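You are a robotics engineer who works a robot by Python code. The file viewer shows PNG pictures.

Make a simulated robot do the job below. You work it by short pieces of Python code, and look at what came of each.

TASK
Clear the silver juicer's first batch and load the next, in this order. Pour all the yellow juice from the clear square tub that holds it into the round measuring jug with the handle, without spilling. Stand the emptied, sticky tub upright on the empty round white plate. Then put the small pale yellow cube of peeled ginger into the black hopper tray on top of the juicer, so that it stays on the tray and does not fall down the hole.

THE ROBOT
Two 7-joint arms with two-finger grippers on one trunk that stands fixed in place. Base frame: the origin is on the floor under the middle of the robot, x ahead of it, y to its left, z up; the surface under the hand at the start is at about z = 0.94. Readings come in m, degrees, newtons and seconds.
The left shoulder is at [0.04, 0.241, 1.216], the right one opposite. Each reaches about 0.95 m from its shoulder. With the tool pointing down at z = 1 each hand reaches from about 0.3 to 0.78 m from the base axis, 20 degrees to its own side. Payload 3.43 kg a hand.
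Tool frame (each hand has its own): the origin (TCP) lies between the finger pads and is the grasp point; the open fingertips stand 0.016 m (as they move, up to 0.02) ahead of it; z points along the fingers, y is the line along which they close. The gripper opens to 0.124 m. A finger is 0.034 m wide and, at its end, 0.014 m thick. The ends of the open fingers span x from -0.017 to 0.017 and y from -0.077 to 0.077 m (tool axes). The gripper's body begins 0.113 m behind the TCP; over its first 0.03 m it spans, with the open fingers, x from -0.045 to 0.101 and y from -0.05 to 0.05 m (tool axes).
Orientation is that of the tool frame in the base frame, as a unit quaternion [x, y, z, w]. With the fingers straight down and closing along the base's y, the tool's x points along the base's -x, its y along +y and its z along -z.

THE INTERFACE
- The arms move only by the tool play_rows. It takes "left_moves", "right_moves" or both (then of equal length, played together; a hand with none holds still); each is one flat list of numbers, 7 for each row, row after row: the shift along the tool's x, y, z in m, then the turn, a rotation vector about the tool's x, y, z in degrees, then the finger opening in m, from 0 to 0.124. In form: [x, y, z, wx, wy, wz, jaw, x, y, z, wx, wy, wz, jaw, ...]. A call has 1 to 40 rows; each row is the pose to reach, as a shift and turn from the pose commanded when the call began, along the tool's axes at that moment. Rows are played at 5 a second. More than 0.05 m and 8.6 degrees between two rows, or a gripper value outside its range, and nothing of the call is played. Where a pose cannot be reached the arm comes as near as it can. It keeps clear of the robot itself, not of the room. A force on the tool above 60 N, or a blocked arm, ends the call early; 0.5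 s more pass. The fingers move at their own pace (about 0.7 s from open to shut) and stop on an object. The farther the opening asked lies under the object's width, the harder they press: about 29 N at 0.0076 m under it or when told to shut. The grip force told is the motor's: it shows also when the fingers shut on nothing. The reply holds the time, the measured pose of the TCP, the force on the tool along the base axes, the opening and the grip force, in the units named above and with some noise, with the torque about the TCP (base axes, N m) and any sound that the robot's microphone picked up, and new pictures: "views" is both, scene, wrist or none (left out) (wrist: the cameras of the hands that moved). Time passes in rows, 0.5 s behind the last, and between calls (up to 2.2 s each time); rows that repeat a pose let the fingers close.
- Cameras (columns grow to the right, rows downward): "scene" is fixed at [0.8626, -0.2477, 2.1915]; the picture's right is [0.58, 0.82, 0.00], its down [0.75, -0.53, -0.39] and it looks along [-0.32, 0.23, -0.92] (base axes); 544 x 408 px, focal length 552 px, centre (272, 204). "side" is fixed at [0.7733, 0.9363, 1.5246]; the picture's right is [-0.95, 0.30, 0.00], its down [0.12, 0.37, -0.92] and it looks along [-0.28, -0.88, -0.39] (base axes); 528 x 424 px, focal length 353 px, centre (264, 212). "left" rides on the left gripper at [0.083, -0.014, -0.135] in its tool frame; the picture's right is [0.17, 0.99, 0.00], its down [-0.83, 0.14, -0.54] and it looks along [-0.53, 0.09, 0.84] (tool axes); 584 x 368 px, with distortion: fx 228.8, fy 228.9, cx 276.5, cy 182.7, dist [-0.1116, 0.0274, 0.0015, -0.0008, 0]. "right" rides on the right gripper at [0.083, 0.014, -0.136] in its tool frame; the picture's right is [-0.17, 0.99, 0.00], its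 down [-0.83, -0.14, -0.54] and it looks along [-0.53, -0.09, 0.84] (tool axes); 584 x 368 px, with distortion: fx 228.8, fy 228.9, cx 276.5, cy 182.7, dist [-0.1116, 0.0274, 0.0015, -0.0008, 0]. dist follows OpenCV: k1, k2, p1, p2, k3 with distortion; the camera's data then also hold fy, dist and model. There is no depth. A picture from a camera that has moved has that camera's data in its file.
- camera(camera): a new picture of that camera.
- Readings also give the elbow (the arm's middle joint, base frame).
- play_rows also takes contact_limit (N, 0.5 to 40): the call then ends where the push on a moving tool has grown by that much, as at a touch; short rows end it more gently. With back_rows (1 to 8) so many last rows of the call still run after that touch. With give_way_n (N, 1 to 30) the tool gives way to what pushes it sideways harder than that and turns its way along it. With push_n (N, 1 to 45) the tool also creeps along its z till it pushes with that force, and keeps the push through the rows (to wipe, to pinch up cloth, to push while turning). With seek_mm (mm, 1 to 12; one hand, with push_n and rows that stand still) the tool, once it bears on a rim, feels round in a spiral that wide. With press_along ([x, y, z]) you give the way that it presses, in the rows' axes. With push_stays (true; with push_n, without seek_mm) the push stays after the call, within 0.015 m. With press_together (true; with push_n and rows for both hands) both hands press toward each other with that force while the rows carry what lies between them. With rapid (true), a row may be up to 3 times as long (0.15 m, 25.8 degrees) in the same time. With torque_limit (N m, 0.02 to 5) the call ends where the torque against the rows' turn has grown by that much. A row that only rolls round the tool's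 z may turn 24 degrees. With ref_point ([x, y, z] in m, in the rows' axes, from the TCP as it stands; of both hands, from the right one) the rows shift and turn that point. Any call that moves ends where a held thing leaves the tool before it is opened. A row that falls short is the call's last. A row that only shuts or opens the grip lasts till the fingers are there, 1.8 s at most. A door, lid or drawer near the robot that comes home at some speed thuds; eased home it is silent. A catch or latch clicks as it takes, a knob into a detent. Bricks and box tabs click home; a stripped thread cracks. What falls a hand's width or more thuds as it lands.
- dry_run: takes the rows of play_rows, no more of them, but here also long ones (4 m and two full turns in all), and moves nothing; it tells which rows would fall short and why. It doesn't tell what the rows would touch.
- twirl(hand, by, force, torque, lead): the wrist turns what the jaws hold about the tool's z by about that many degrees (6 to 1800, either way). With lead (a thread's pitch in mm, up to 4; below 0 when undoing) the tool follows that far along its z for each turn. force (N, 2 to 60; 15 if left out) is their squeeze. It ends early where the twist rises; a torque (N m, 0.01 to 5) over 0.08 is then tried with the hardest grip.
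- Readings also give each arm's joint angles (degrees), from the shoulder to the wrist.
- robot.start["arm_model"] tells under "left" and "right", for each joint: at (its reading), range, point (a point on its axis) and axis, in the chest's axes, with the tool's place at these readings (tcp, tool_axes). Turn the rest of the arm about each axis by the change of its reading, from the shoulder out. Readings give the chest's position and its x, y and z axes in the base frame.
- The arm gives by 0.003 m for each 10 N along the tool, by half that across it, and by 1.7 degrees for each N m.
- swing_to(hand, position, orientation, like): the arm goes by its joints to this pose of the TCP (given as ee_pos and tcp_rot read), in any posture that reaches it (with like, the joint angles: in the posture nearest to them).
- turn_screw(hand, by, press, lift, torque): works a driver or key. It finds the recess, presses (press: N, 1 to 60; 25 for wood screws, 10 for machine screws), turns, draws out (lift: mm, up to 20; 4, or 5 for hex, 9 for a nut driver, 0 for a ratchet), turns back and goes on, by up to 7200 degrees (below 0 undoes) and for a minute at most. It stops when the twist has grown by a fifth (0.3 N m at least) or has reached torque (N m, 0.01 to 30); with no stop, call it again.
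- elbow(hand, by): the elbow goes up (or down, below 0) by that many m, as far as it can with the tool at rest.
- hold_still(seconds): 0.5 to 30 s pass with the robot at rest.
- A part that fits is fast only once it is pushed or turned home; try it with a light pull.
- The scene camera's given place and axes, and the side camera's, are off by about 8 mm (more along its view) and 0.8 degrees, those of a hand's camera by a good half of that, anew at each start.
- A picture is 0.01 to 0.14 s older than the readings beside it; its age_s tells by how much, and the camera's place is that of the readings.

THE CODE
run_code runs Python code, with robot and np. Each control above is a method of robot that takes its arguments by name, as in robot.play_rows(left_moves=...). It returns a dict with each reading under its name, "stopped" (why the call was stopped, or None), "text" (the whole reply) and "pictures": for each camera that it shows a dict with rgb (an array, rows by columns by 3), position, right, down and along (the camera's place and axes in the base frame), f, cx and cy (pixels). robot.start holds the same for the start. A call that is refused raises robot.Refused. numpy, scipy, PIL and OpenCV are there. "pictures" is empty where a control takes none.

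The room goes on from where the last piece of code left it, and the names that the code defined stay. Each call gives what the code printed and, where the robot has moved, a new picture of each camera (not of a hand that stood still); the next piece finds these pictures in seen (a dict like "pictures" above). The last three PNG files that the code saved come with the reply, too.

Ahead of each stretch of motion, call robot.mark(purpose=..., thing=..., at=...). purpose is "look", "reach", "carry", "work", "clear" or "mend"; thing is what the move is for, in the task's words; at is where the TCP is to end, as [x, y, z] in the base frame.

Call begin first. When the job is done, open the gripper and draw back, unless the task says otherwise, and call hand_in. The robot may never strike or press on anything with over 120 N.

Request:
begin()

```text
The code runs in /workdir/runs/start0.
t: 0.0
left_ee_pos: [0.3976, 0.1239, 1.4741]
left_tcp_rot: [0.0, 1.0, 0.0, 0.0]
left_wrist_force: [0.1, -0.4, 0.6]
left_ft_torque: [0.01, 0.03, 0.01]
left_width: 0.124
left_grip_force: 0.1
left_joint angles: [156.3, 17.0, -113.3, 63.3, -106.8, 163.9, 153.6]
left_elbow: [0.1967, 0.3209, 1.5374]
right_ee_pos: [0.3826, -0.1581, 1.4702]
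right_tcp_rot: [-0.001, 1.0, 0.001, 0.0]
right_wrist_force: [0.3, -0.9, -0.1]
right_ft_torque: [0.05, 0.01, 0.03]
right_width: 0.124
right_grip_force: 0.1
right_joint angles: [158.3, 22.4, -114.2, 68.8, -107.3, 163.9, 153.2]
right_elbow: [0.1802, -0.3521, 1.5347]
chest position: [0.0011, -0.0002, 1.2154]
chest axes: [[1.0, 0.0, 0.0], [0.0, 1.0, 0.0], [0.0, 0.0, 1.0]]
at 0 s; pictures: scene, right, left, side
```

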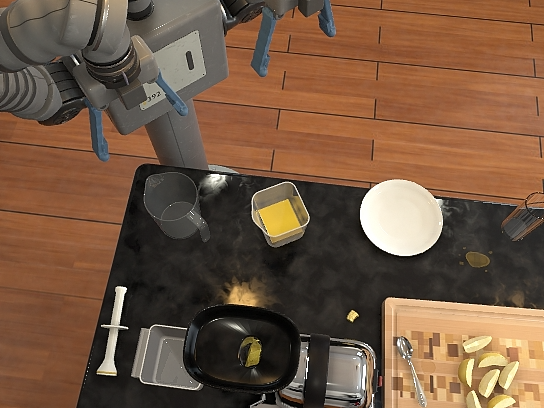

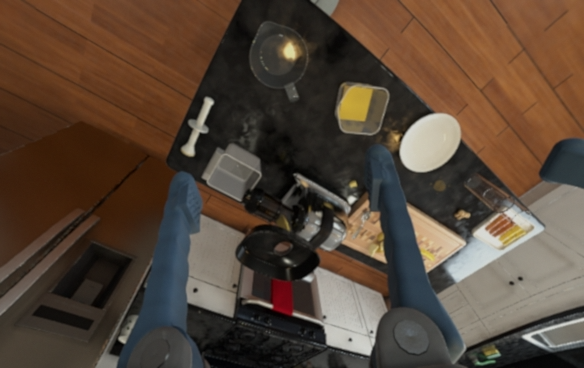

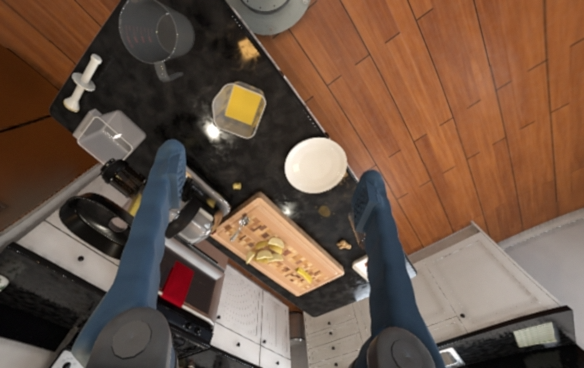

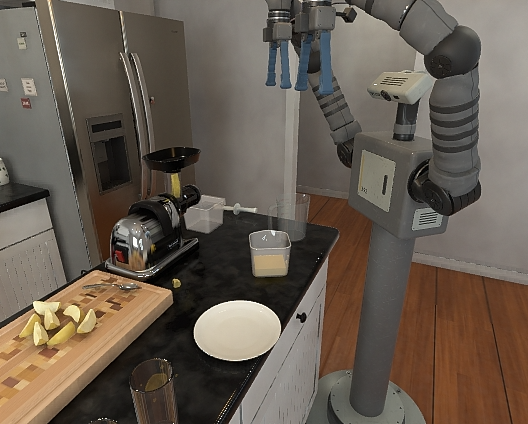

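```python
from PIL import Image
import cv2, json
S=robot.start
print(S.keys())
for k,v in S['pictures'].items():
    print(k,{a:(b if a!='rgb' else b.shape) for a,b in v.items()})
print(S['arm_model'])
def crop(p,box,s,name):
    im=Image.fromarray(np.array(p['rgb']).astype(np.uint8)).crop(box)
    im=im.resize((im.width*s,im.height*s),Image.BICUBIC); im.save(name)
P=S['pictures']
crop(P['scene'],(120,150,340,280),6,'a.png')
crop(P['side'],(220,170,340,300),8,'b.png')
crop(P['scene'],(160,280,400,408),5,'c.png')
```

```text
dict_keys(['stopped', 'text', 't', 'left_ee_pos', 'left_tcp_rot', 'left_wrist_force', 'left_ft_torque', 'left_width', 'left_grip_force', 'left_joint angles', 'left_elbow', 'right_ee_pos', 'right_tcp_rot', 'right_wrist_force', 'right_ft_torque', 'right_width', 'right_grip_force', 'right_joint angles', 'right_elbow', 'chest position', 'chest axes', 'pictures', 'arm_model'])
scene {'position': array([ 0.8626, -0.2477,  2.1915]), 'right': array([0.5774, 0.8165, 0.    ]), 'down': array([ 0.7517, -0.5316, -0.3903]), 'along': array([-0.3187,  0.2253, -0.9207]), 'f': 551.7, 'cx': 272.0, 'cy': 204.0, 'age_s': 0.036, 'rgb': (408, 544, 3)}
right {'position': array([ 0.3001, -0.1463,  1.6062]), 'right': array([ 0.1641,  0.9865, -0.0011]), 'down': array([ 0.8311, -0.1376,  0.5389]), 'along': array([ 0.5314, -0.0894, -0.8424]), 'f': 228.8, 'cx': 276.5, 'cy': 182.7, 'fy': 228.9, 'dist': array([-0.1116,  0.0274,  0.0015, -0.0008,  0.    ]), 'model': 'radial', 'age_s': 0.048, 'rgb': (368, 584, 3)}
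left {'position': array([0.3144, 0.1095, 1.6101]), 'right': array([-0.1668,  0.986 ,  0.0014]), 'down': array([0.8298, 0.1395, 0.5403]), 'along': array([ 0.5326,  0.0912, -0.8415]), 'f': 228.8, 'cx': 276.5, 'cy': 182.7, 'fy': 228.9, 'dist': array([-0.1116,  0.0274,  0.0015, -0.0008,  0.    ]), 'model': 'radial', 'age_s': 0.044, 'rgb': (368, 584, 3)}
side {'position': array([0.7733, 0.9363, 1.5246]), 'right': array([-0.9531,  0.3025,  0.    ]), 'down': array([ 0.1167,  0.3676, -0.9226]), 'along': array([-0.2791, -0.8794, -0.3856]), 'f': 352.9, 'cx': 264.0, 'cy': 212.0, 'age_s': 0.046, 'rgb': (424, 528, 3)}
{'left': {'at': [156.27, 16.96, -113.3, 63.32, -106.75, 163.86, 153.64], 'range': [[-66.0, 170.0], [-23.0, 147.0], [-147.0, 147.0], [2.0, 144.0], [-164.0, 164.0], [-164.0, 164.0], [-172.0, 172.0]], 'point': [[0.04, 0.1683, 0.0], [0.04, 0.2412, 0.0], [0.0823, 0.2733, 0.0962], [0.1957, 0.3206, 0.3234], [0.2629, 0.2715, 0.3967], [0.397, 0.1235, 0.5031], [0.397, 0.1235, 0.4481]], 'axis': [[0.0, -1.0, 0.0], [-0.9154, 0.0, 0.4024], [-0.3849, -0.2917, -0.8756], [0.7944, 0.3783, -0.4752], [-0.5927, 0.654, -0.4701], [-0.3845, 0.7759, 0.5002], [0.0, 0.0, 1.0]], 'slides': [False, False, False, False, False, False, False], 'tcp': [0.397, 0.1235, 0.2581], 'tool_axes': [[-1.0, 0.0, 0.0], [0.0, 1.0, 0.0], [0.0, 0.0, -1.0]]}, 'right': {'at': [158.32, 22.37, -114.2, 68.82, -107.26, 163.87, 153.17], 'range': [[-66.0, 170.0], [-23.0, 147.0], [-147.0, 147.0], [2.0, 144.0], [-164.0, 164.0], [-164.0, 164.0], [-172.0, 172.0]], 'point': [[0.04, -0.1684, 0.0], [0.04, -0.2413, 0.0], [0.0775, -0.2831, 0.0944], [0.181, -0.3543, 0.3201], [0.2489, -0.3058, 0.3932], [0.3842, -0.1589, 0.4996], [0.3842, -0.1589, 0.4446]], 'axis': [[0.0, -1.0, 0.0], [0.9293, 0.0, -0.3694], [0.3416, -0.3806, 0.8593], [-0.79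, 0.379, 0.4819], [0.5981, 0.6491, 0.4701], [0.3908, 0.7727, -0.5002], [-0.0002, 0.0001, -1.0]], 'slides': [False, False, False, False, False, False, False], 'tcp': [0.3842, -0.1589, 0.2546], 'tool_axes': [[-1.0, 0.0, 0.0002], [0.0, 1.0, 0.0001], [-0.0002, 0.0001, -1.0]]}}
at 0 s; pictures: a.png, b.png, c.png
```

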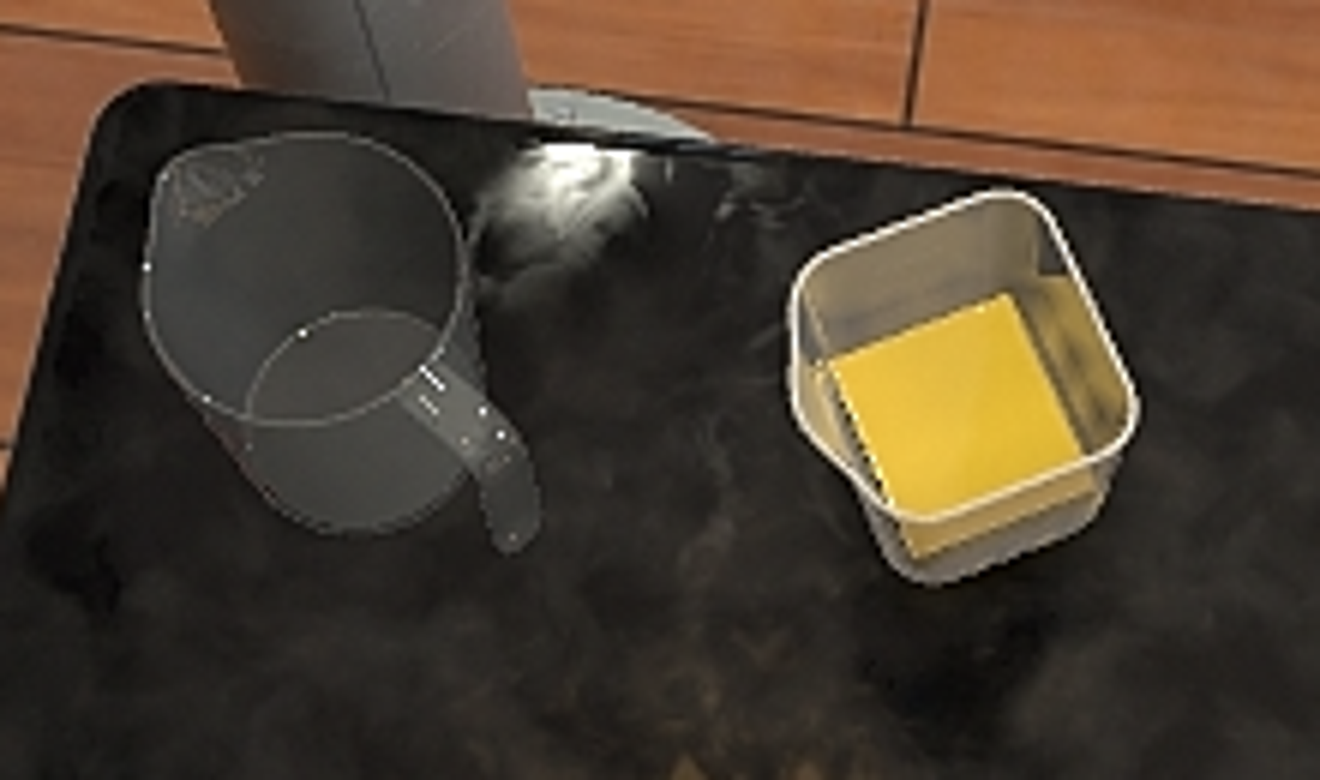

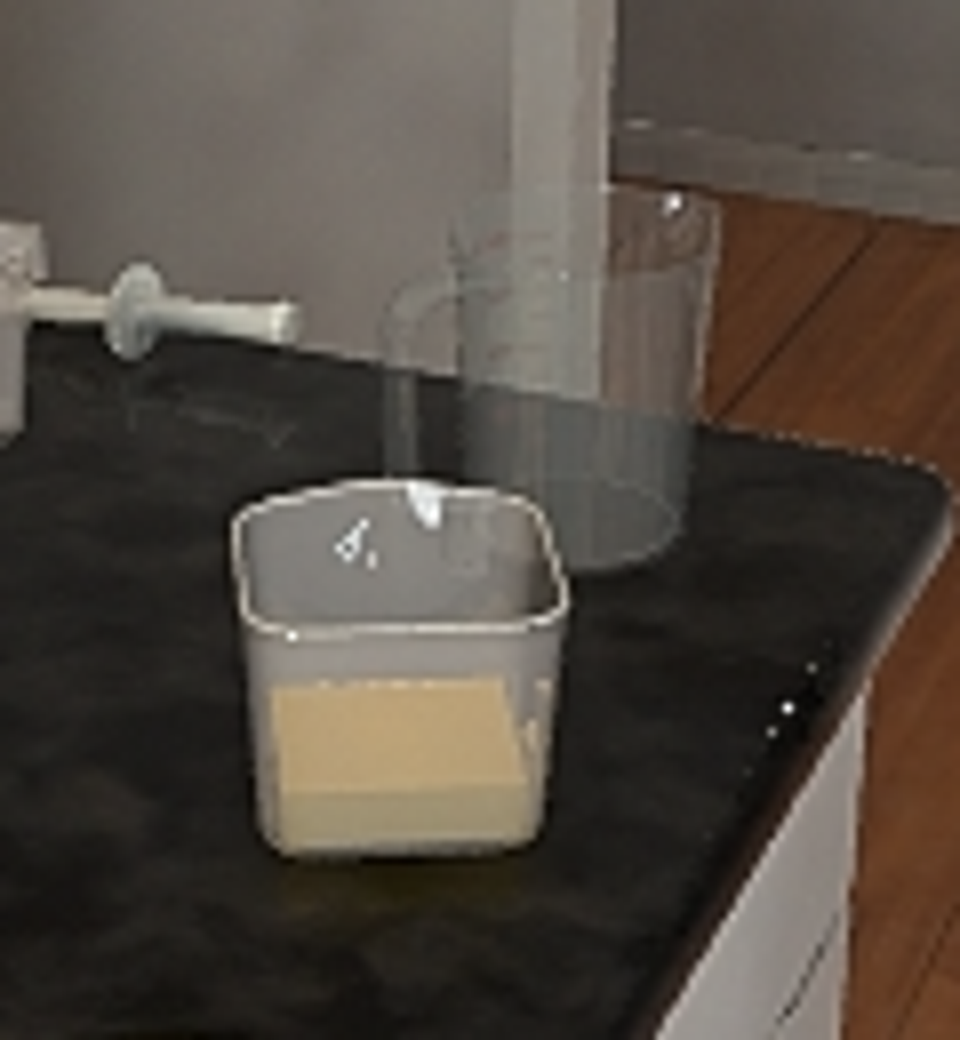

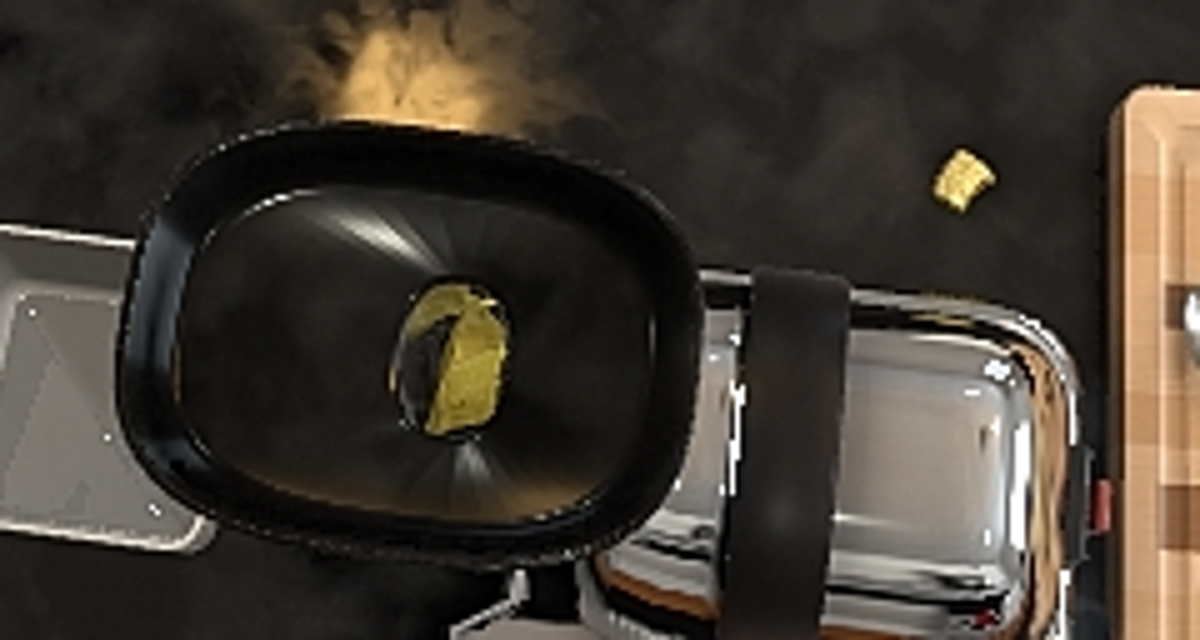

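```python
from scipy.spatial.transform import Rotation as Rot
from scipy.optimize import least_squares
np.set_printoptions(precision=4,suppress=True)
def Kof(p): return np.array([[p['f'],0,p['cx']],[0,p.get('fy',p['f']),p['cy']],[0,0,1.]])
def Rof(p): return np.array([p['right'],p['down'],p['along']])
def ray(p,uv):
    d=np.array(p.get('dist',np.zeros(5)),float)
    x=cv2.undistortPointsIter(np.array([[uv]],float),Kof(p),d,None,None,(3,100,1e-9))[0,0]
    v=Rof(p).T@np.array([x[0],x[1],1]); return np.array(p['position']),v/np.linalg.norm(v)
def proj(p,X):
    X=np.atleast_2d(X); c=(X-p['position'])@Rof(p).T
    d=np.array(p.get('dist',np.zeros(5)),float)
    return cv2.projectPoints(c.astype(float),np.zeros(3),np.zeros(3),Kof(p),d)[0][:,0]
def onz(p,uv,z):
    o,v=ray(p,uv); return o+v*(z-o[2])/v[2]
def tri(*a):
    A=np.zeros((3,3));b=np.zeros(3);L=[]
    for p,uv in a:
        o,v=ray(p,uv);M=np.eye(3)-np.outer(v,v);A+=M;b+=M@o;L.append((M,o))
    X=np.linalg.solve(A,b); return X,[round(float(np.linalg.norm(M@(X-o))),4) for M,o in L]
crop(P['right'],(235,10,405,150),7,'a.png')
crop(P['left'],(105,0,285,150),7,'b.png')
crop(P['side'],(90,130,250,300),6,'c.png')
```

```text
at 0 s; pictures: a.png, b.png, c.png
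```

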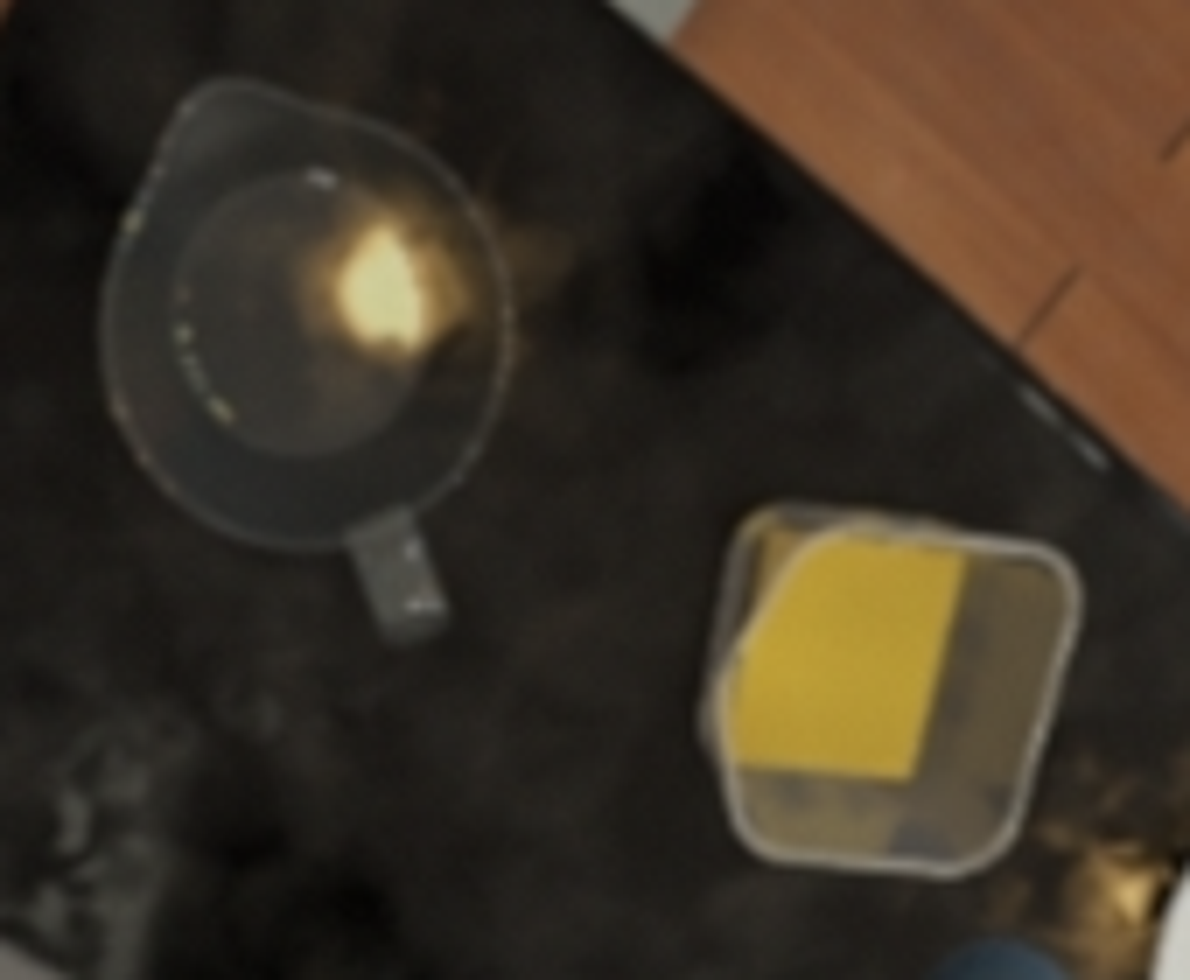

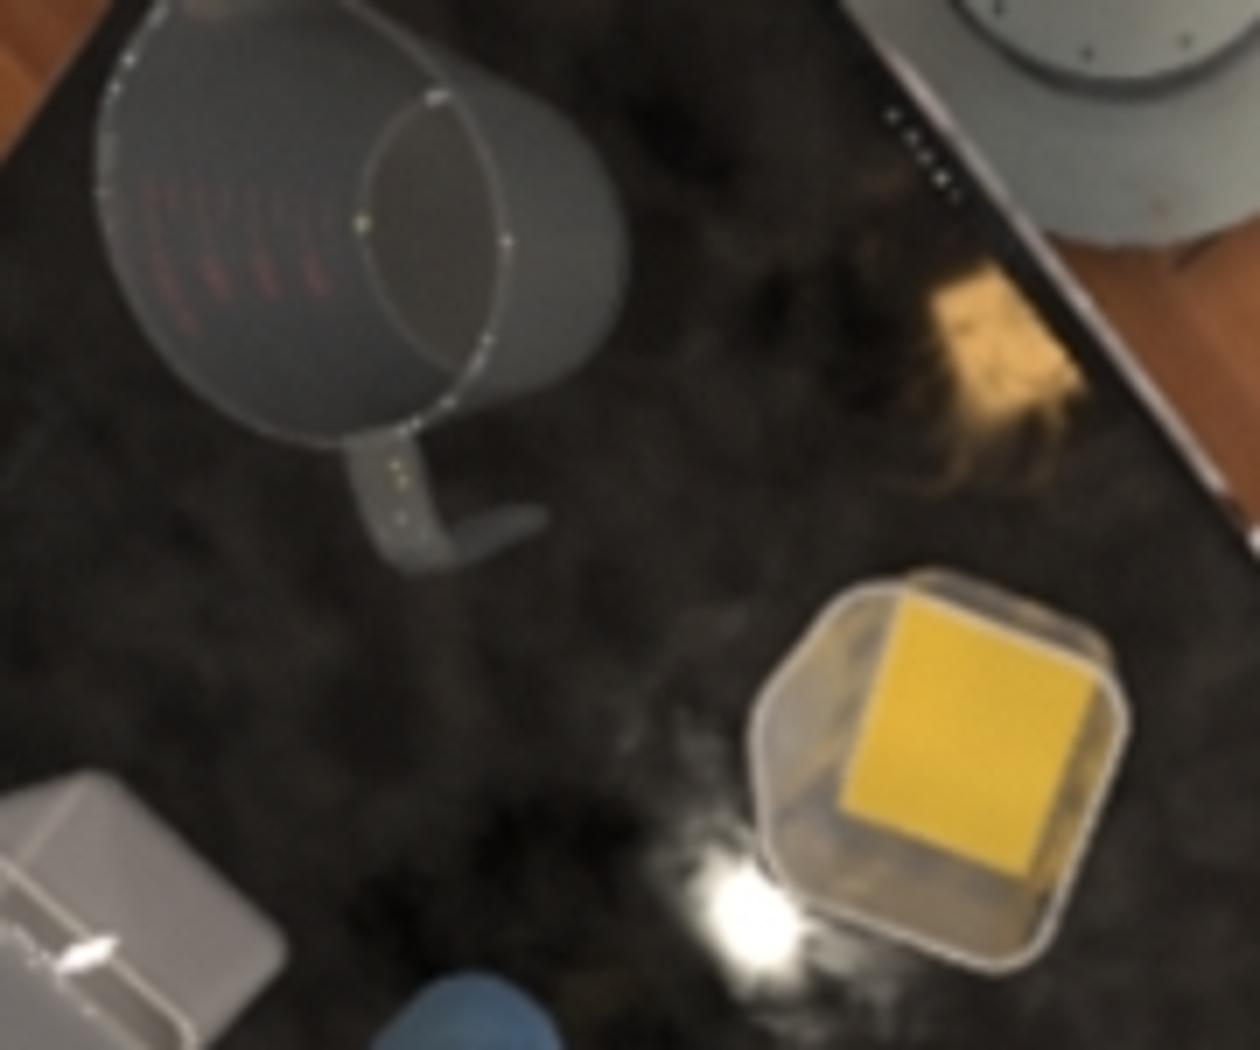

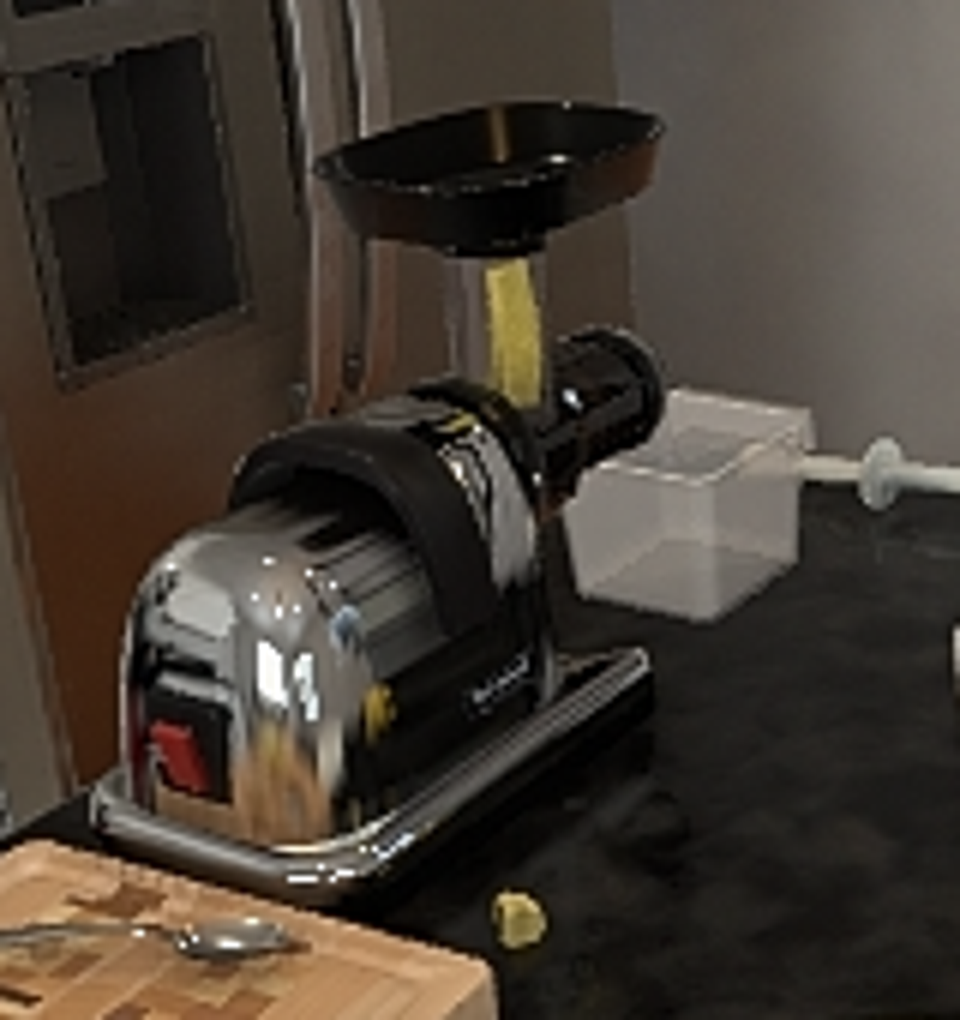

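```python
def c_(x0,y0,s): return lambda x,y:(x0+x/s,y0+y/s)
sc=c_(120,150,6); ri=c_(235,10,7); le=c_(105,0,7); si=c_(220,170,8); sc2=c_(160,280,5); si2=c_(90,130,6)
obs={
'j--':{'scene':sc(828,362),'right':ri(765,530),'left':le(910,578),'side':si(503,680)},
'j-+':{'scene':sc(1007,292),'right':ri(968,545),'left':le(1100,660),'side':si(530,785)},
'j++':{'scene':sc(1100,487),'right':ri(912,780),'left':le(1026,878),'side':si(283,792)},
'j+-':{'scene':sc(915,560),'left':le(840,805),'side':si(272,688)},
'ginger':{'scene':sc2(963,181),'side':si2(519,920),'left':(237,186),'right':(353.5,184.5)},
'tubspout':{'scene':sc(800,420),'right':ri(722,690),'left':le(757,725),'side':si(375,482)},
}
for k,o in obs.items(): print(k,tri(*[(P[c],uv) for c,uv in o.items()]))
crop(P['scene'],(60,0,360,180),4,'a.png')
crop(P['side'],(240,0,360,110),8,'b.png')
crop(P['right'],(170,80,480,300),4,'c.png')
```

```text
j-- (array([0.427 , 0.017 , 0.9649]), [0.0049, 0.0027, 0.0009, 0.0081])
j-+ (array([0.4445, 0.0941, 0.966 ]), [0.0048, 0.0012, 0.0024, 0.0075])
j++ (array([0.535 , 0.0743, 0.9688]), [0.0043, 0.0019, 0.0032, 0.0083])
j+- (array([ 0.5164, -0.0029,  0.967 ]), [0.0048, 0.0035, 0.0077])
ginger (array([0.761 , 0.0473, 0.9516]), [0.0019, 0.0081, 0.0053, 0.0029])
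tubspout (array([ 0.4677, -0.0206,  1.0415]), [0.0047, 0.0009, 0.0041, 0.0073])
at 0 s; pictures: a.png, b.png, c.png
```

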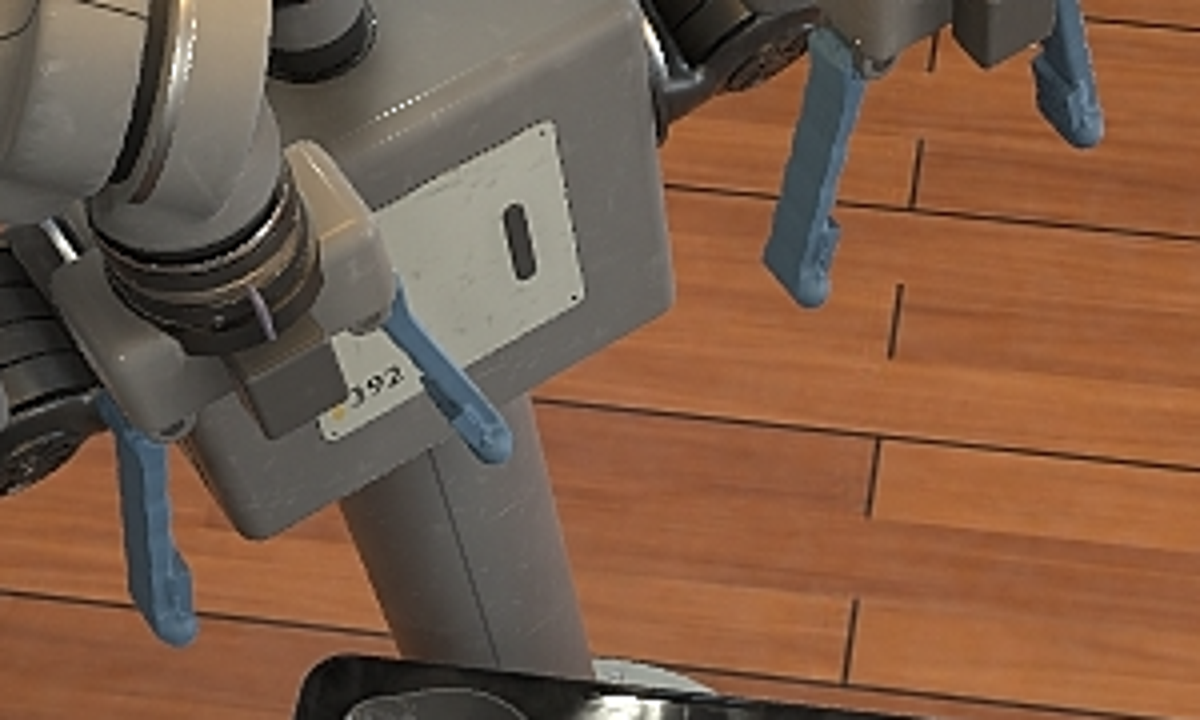

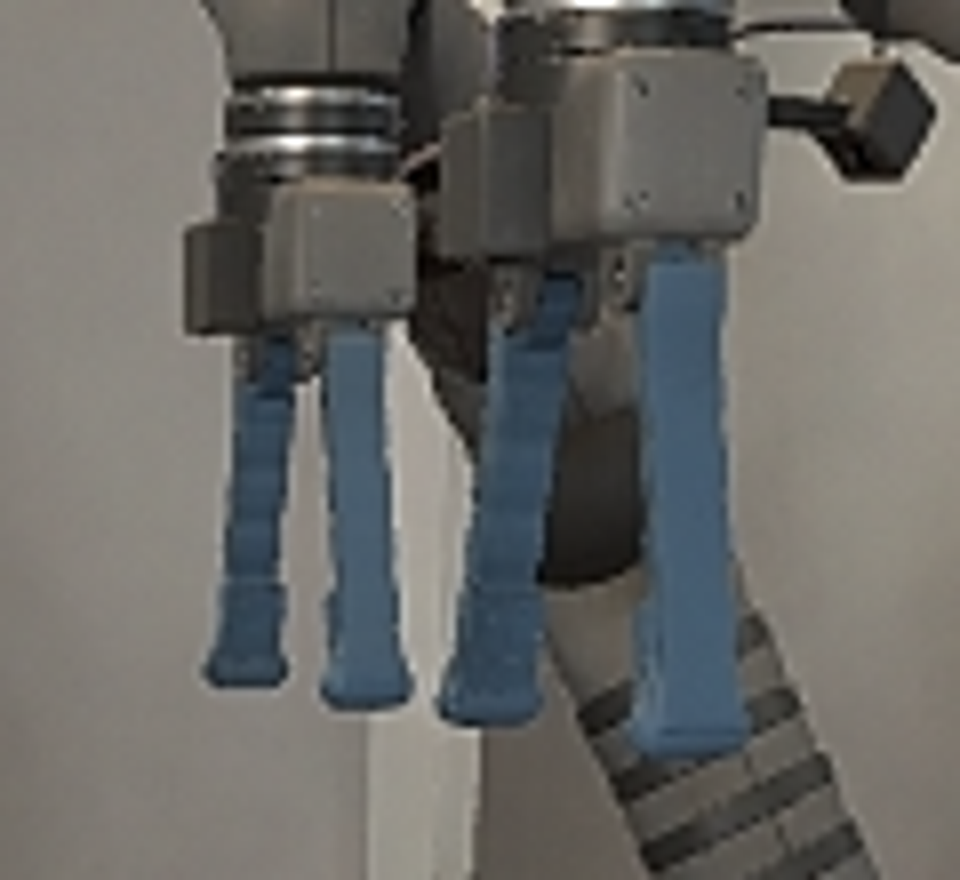

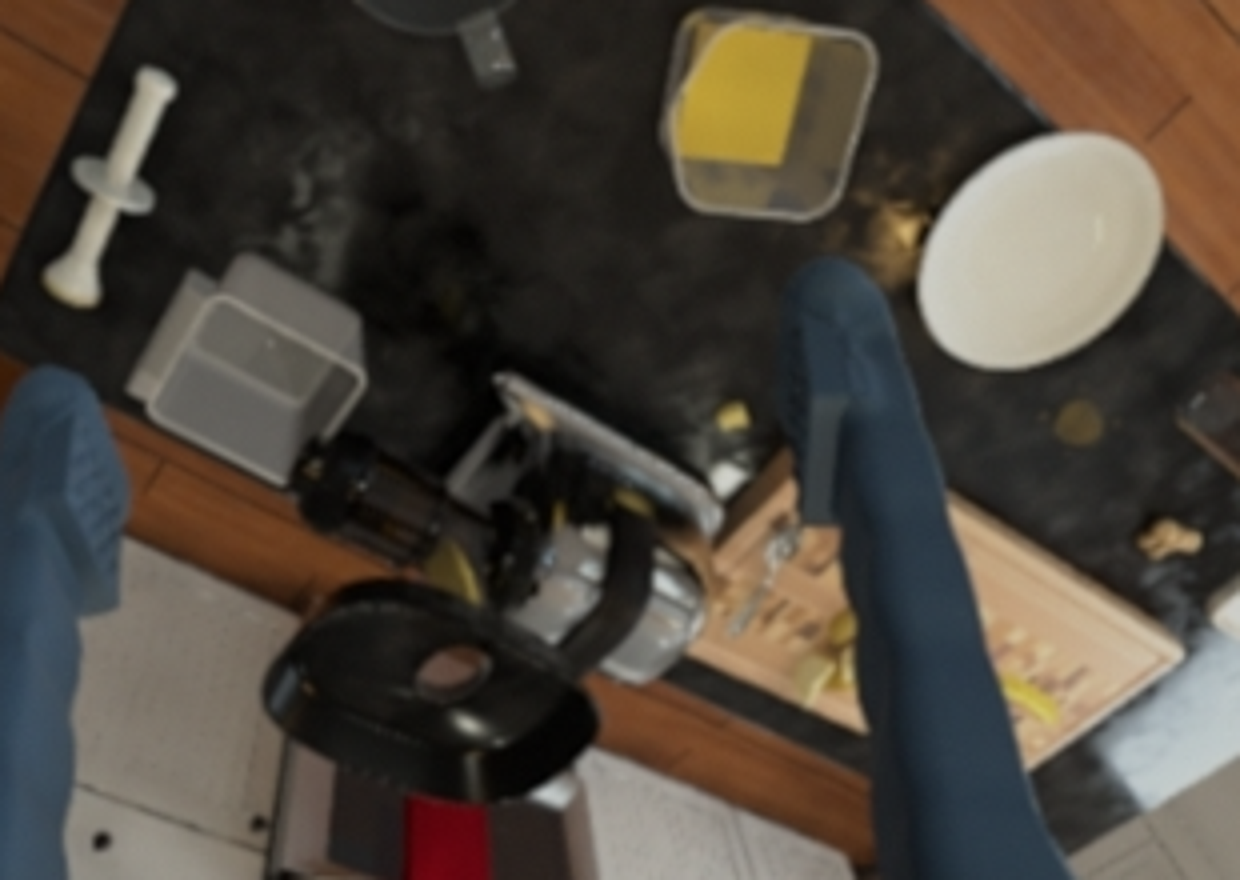

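```python
sc3=c_(60,0,4); si3=c_(240,0,8); ri2=c_(170,80,4)
L0=np.array(S['left_ee_pos']);R0=np.array(S['right_ee_pos'])
known=[('side',R0+[0,-.069,-.016],si3(247,685)),('side',R0+[0,.069,-.016],si3(366,708)),('side',L0+[0,-.069,-.016],si3(489,724)),('side',L0+[0,.069,-.016],si3(692,754)),
('scene',R0+[.015,-.07,-.009],sc3(177,628)),('scene',R0+[.015,.07,-.009],sc3(493,446)),('scene',L0+[.015,-.07,-.009],sc3(812,289)),('scene',L0+[.015,.07,-.009],sc3(1086,131))]
for c,X,uv in known: print(c,proj(P[c],X)[0]-uv)
# plate contours
def blob(p,seed,th):
    g=np.array(p['rgb']).astype(np.uint8)
    big=cv2.resize(g,None,fx=4,fy=4,interpolation=cv2.INTER_CUBIC)
    m=(big[...,2]>th).astype(np.uint8)
    m=cv2.morphologyEx(m,cv2.MORPH_OPEN,cv2.getStructuringElement(cv2.MORPH_ELLIPSE,(61,61)))
    n,l=cv2.connectedComponents(m); k=l[int(seed[1]*4),int(seed[0]*4)]
    c=max(cv2.findContours((l==k).astype(np.uint8),cv2.RETR_EXTERNAL,cv2.CHAIN_APPROX_NONE)[0],key=len)[:,0]
    return (c+0.5)/4
pl={'scene':blob(P['scene'],(400,217),150),'side':blob(P['side'],(237,330),100),'left':blob(P['left'],(316,165),115),'right':blob(P['right'],(430,142),100)}
def circ(pts):
    A=np.c_[2*pts[:,:2],np.ones(len(pts))]; s=np.linalg.lstsq(A,(pts[:,:2]**2).sum(1),rcond=None)[0]
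    r=np.sqrt(s[2]+s[0]**2+s[1]**2); return s[:2],r,np.std(np.linalg.norm(pts[:,:2]-s[:2],axis=1))
for c in pl:
    for z in (.95,.96): print(c,z,circ(np.array([onz(P[c],u,z) for u in pl[c][::10]])))
crop(P['left'],(40,40,380,310),4,'a.png')
crop(P['scene'],(340,160,544,408),4,'b.png')
crop(P['scene'],(80,270,240,408),6,'c.png')
```

```text
side [-0.6505  2.0807]
side [-0.6042  1.9209]
side [-1.4859  2.0639]
side [-2.5613  2.6592]
scene [-1.0956 -3.1037]
scene [-0.2505 -3.6953]
scene [ 0.4918 -3.0667]
scene [ 1.4587 -3.9387]
scene 0.95 (array([0.6407, 0.2928]), np.float64(0.09930596966611478), np.float64(0.0008483934926161776))
scene 0.96 (array([0.6425, 0.2884]), np.float64(0.0985060826772651), np.float64(0.0008415598760828196))
side 0.95 (array([0.631 , 0.2818]), np.float64(0.10280324147730362), np.float64(0.0004517365293682493))
side 0.96 (array([0.6335, 0.2932]), np.float64(0.10101411440669189), np.float64(0.000443874772852961))
left 0.95 (array([0.6512, 0.2995]), np.float64(0.10406639980429562), np.float64(0.0004839228679798306))
left 0.96 (array([0.6461, 0.2966]), np.float64(0.10248987503829202), np.float64(0.0004765918140792079))
right 0.95 (array([0.6503, 0.2984]), np.float64(0.10260245188793929), np.float64(0.0006150495652457541))
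right 0.96 (array([0.6449, 0.2916]), np.float64(0.10103886682412083), np.float64(0.0006056766672688328))
at 0 s; pictures: a.png, b.png, c.png
```

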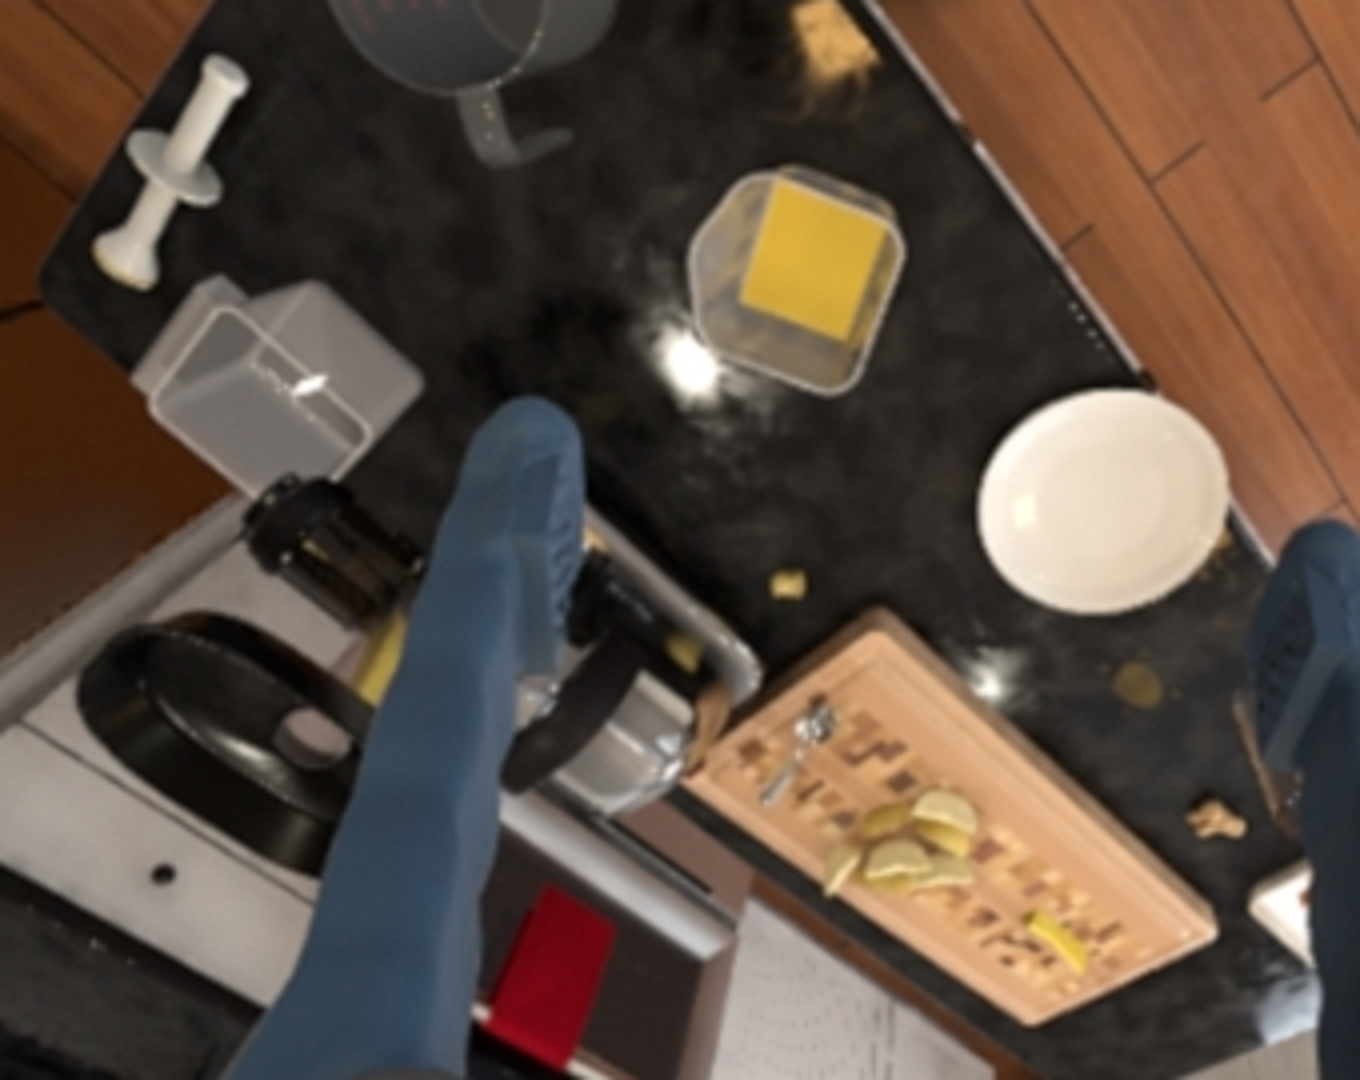

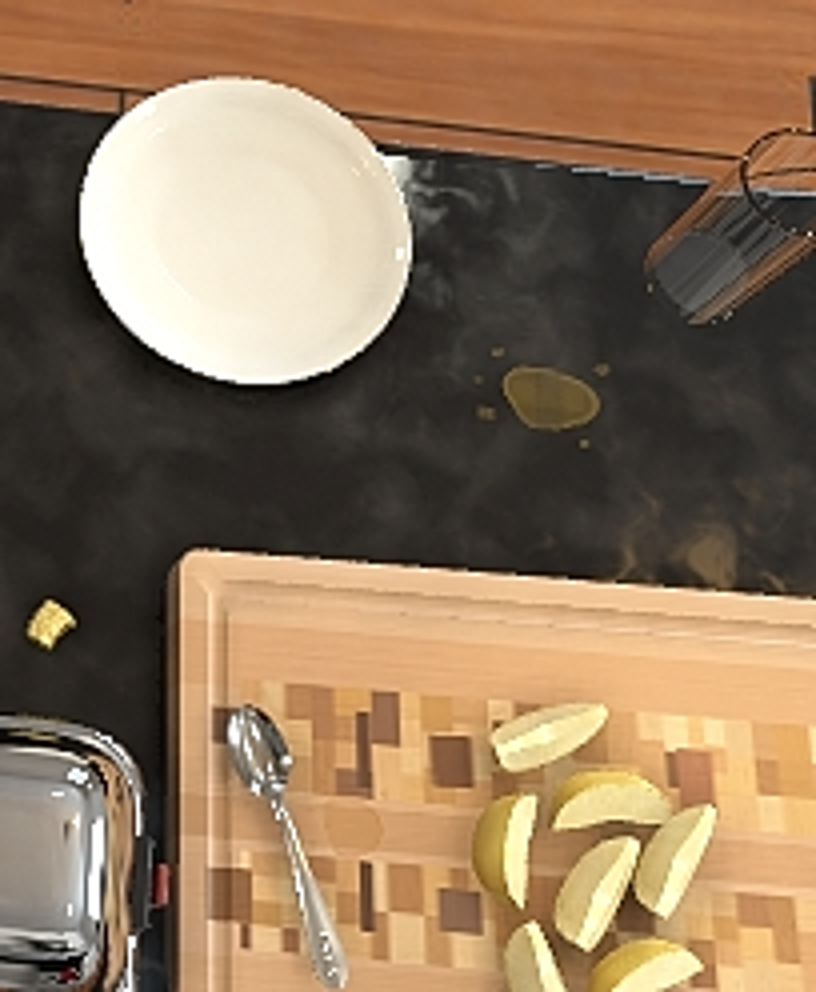

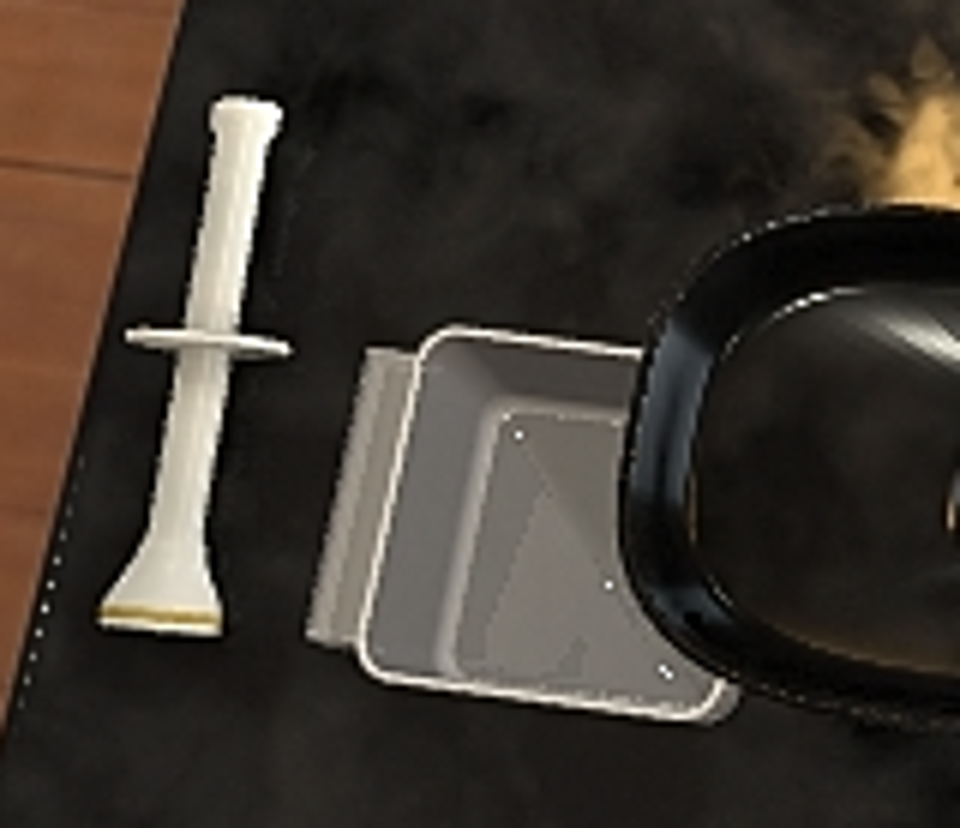

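```python
le2=c_(40,40,4); sc4=c_(340,160,4); sc5=c_(80,270,6)
obs['ginger']={'scene':sc2(963,181),'side':si2(519,920),'left':le2(788,584),'right':ri2(733,416)}
obs['stain']={'scene':sc4(549,398),'left':le2(1137,685),'right':ri2(1078,423)}
obs['pushtop']={'scene':sc5(247,105),'left':le2(226,68),'right':ri2(157,78),'side':si(288,322)}
obs['pushdisc']={'scene':sc5(208,342),'left':le2(174,167),'right':ri2(113,185),'side':si(135,311)}
obs['board']={'scene':sc4(188,555),'left':le2(875,628),'side':si2(492,968)}
obs['hole']={'scene':sc2(450,360),'left':le2(311,738),'right':ri2(452,669)}
obs['plate']={c:tuple(proj(P[c],np.r_[circ(np.array([onz(P[c],u,.96) for u in pl[c][::10]]))[0],.96])[0]) for c in pl}
cams=['scene','side','left','right']
def adj(p,d):
    q=dict(p); R=Rof(p); Rn=Rot.from_rotvec(d[3:]).as_matrix().T@R
    q['position']=np.array(p['position'])+R.T@d[:3]; q['right'],q['down'],q['along']=Rn; return q
names=list(obs)
def res(x):
    Q={c:adj(P[c],x[6*i:6*i+6]) for i,c in enumerate(cams)}; r=[]
    for i,c in enumerate(cams):
        k=1 if i<2 else .6
        r+=list(x[6*i:6*i+3]/(np.array([.005,.005,.008])*k))+list(x[6*i+3:6*i+6]/(np.radians(.5)*k))
    for j,n in enumerate(names):
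        X=x[24+3*j:27+3*j]
        for c,uv in obs[n].items(): r+=list((proj(Q[c],X)[0]-uv)/.6)
        if n=='stain': r.append((X[2]-.94)/.004)
    for c,X,uv in known: r+=list((proj(Q[c],X)[0]-uv)/.9)
    return np.array(r)
x0=np.r_[np.zeros(24),np.concatenate([tri(*[(P[c],uv) for c,uv in obs[n].items()])[0] for n in names])]
sol=least_squares(res,x0,loss='soft_l1',x_scale=.01); x=sol.x
D={c:x[6*i:6*i+6] for i,c in enumerate(cams)}
for c in cams: print(c,D[c][:3],np.degrees(D[c][3:]))
Q={c:adj(P[c],D[c]) for c in cams}
for n in names: print(n,tri(*[(Q[c],uv) for c,uv in obs[n].items()]))
for c,X,uv in known: print(c,proj(Q[c],X)[0]-uv)
# jug rim
jr={'scene':[sc(*a) for a in [(300,133),(370,143),(430,185),(465,255),(455,325),(400,390),(340,418),(270,424),(207,399),(160,345),(146,290)]],
'right':[ri(*a) for a in [(400,135),(470,205),(508,310),(495,410),(440,492),(300,549),(220,528),(145,460),(103,340),(115,260)]],
'left':[le(*a) for a in [(370,18),(440,95),(490,175),(507,240),(490,340),(450,403),(330,445),(230,412),(150,330),(100,190)]]}
for z in (1.06,1.07,1.08,1.09,1.1):
    print(z,[circ(np.array([onz(Q[c],u,z) for u in jr[c]]))[:2] for c in jr])
```

```text
scene [ 0.0012 -0.0014 -0.0088] [ 0.1352 -0.0281  0.0945]
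side [-0.0043  0.0008  0.0046] [-0.1301 -0.1022  0.5114]
left [ 0.0006 -0.0021  0.008 ] [ 0.2374 -0.0638  0.2156]
right [ 0.     -0.0005  0.0035] [ 0.0745  0.3008 -0.1462]
j-- (array([0.4276, 0.0186, 0.9636]), [0.0002, 0.0018, 0.0017, 0.0003])
j-+ (array([0.4451, 0.0955, 0.9649]), [0.0001, 0.0013, 0.0014, 0.0007])
j++ (array([0.5354, 0.0758, 0.9676]), [0.0005, 0.0006, 0.0003, 0.0006])
j+- (array([ 0.517 , -0.0016,  0.9654]), [0.0005, 0.0001, 0.0005])
ginger (array([0.7607, 0.0488, 0.9494]), [0.0004, 0.0004, 0.0005, 0.0001])
tubspout (array([ 0.468 , -0.0188,  1.0398]), [0.0008, 0.0014, 0.0014, 0.0001])
stain (array([0.8259, 0.3763, 0.9426]), [0.0004, 0.001, 0.0007])
pushtop (array([ 0.4065, -0.3459,  0.971 ]), [0.0009, 0.0006, 0.001, 0.0012])
pushdisc (array([ 0.4747, -0.4021,  0.9649]), [0.0007, 0.0008, 0.0013, 0.0005])
board (array([0.7758, 0.128 , 0.9781]), [0.0016, 0.0015, 0.0005])
hole (array([ 0.7289, -0.1991,  1.2224]), [0.0004, 0.0011, 0.0012])
plate (array([0.6414, 0.2931, 0.9611]), [0.0006, 0.0002, 0.0006, 0.0005])
side [0.2167 0.3671]
side [ 0.5254 -0.0082]
side [-0.0172 -0.112 ]
side [-0.5891  0.1365]
scene [ 0.1155 -0.0269]
scene [ 0.0227 -0.3069]
scene [-0.134   0.5523]
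scene [ 0.0813 -0.0822]
1.06 [(array([ 0.3194, -0.1426]), np.float64(0.059894318689807706)), (array([ 0.3325, -0.1454]), np.float64(0.062176483272458234)), (array([ 0.3328, -0.1574]), np.float64(0.06117875066290605))]
1.07 [(array([ 0.3242, -0.1435]), np.float64(0.0593689994748736)), (array([ 0.3319, -0.1455]), np.float64(0.06103137250570345)), (array([ 0.3325, -0.1524]), np.float64(0.06005050537344973))]
1.08 [(array([ 0.329 , -0.1444]), np.float64(0.058843680259937775)), (array([ 0.3314, -0.1455]), np.float64(0.05988626173895008)), (array([ 0.3322, -0.1475]), np.float64(0.058922260083994156))]
1.09 [(array([ 0.3338, -0.1454]), np.float64(0.05831836104500177)), (array([ 0.3308, -0.1455]), np.float64(0.05874115097219762)), (array([ 0.3319, -0.1426]), np.float64(0.057794014794540105))]
1.1 [(array([ 0.3385, -0.1463]), np.float64(0.05779304183006865)), (array([ 0.3302, -0.1455]), np.float64(0.05759604020544501)), (array([ 0.3316, -0.1376]), np.float64(0.05666576950508387))]
at 0 s; pictures: none, as the robot has not moved
```

```python
def ortho(p,c,half,z,n=600,grid=.02):
    # picture: right = +y, down = +x
    g=np.linspace(-half,half,n); Y,X=np.meshgrid(g+c[1],g+c[0])
    uv=proj(p,np.c_[X.ravel(),Y.ravel(),np.full(n*n,z)]).reshape(n,n,2).astype(np.float32)-.5
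    im=cv2.remap(np.array(p['rgb']).astype(np.uint8),uv[...,0],uv[...,1],cv2.INTER_CUBIC)
    for a in np.arange(-int(half/grid),int(half/grid)+1)*grid:
        for b in np.arange(-int(half/grid),int(half/grid)+1)*grid:
            cv2.circle(im,(int((b+half)/2/half*n),int((a+half)/2/half*n)),2 if (abs(a)+abs(b))>1e-6 else 4,(0,255,255),-1)
    return im
c=(.48,.04)
ims=[ortho(Q[k],c,.1,1.04) for k in cams]
Image.fromarray(np.vstack([np.hstack(ims[:2]),np.hstack(ims[2:])])).save('a.png')
c=(.73,-.2)
ims=[ortho(Q[k],c,.15,1.255) for k in cams]
Image.fromarray((255*(np.vstack([np.hstack(ims[:2]),np.hstack(ims[2:])])/255)**.6).astype(np.uint8)).save('b.png')
Image.fromarray(ortho(Q['scene'],(.6,.05),.55,.94,1100,.1)).save('c.png')
```

```text
at 0 s; pictures: a.png, b.png, c.png
```

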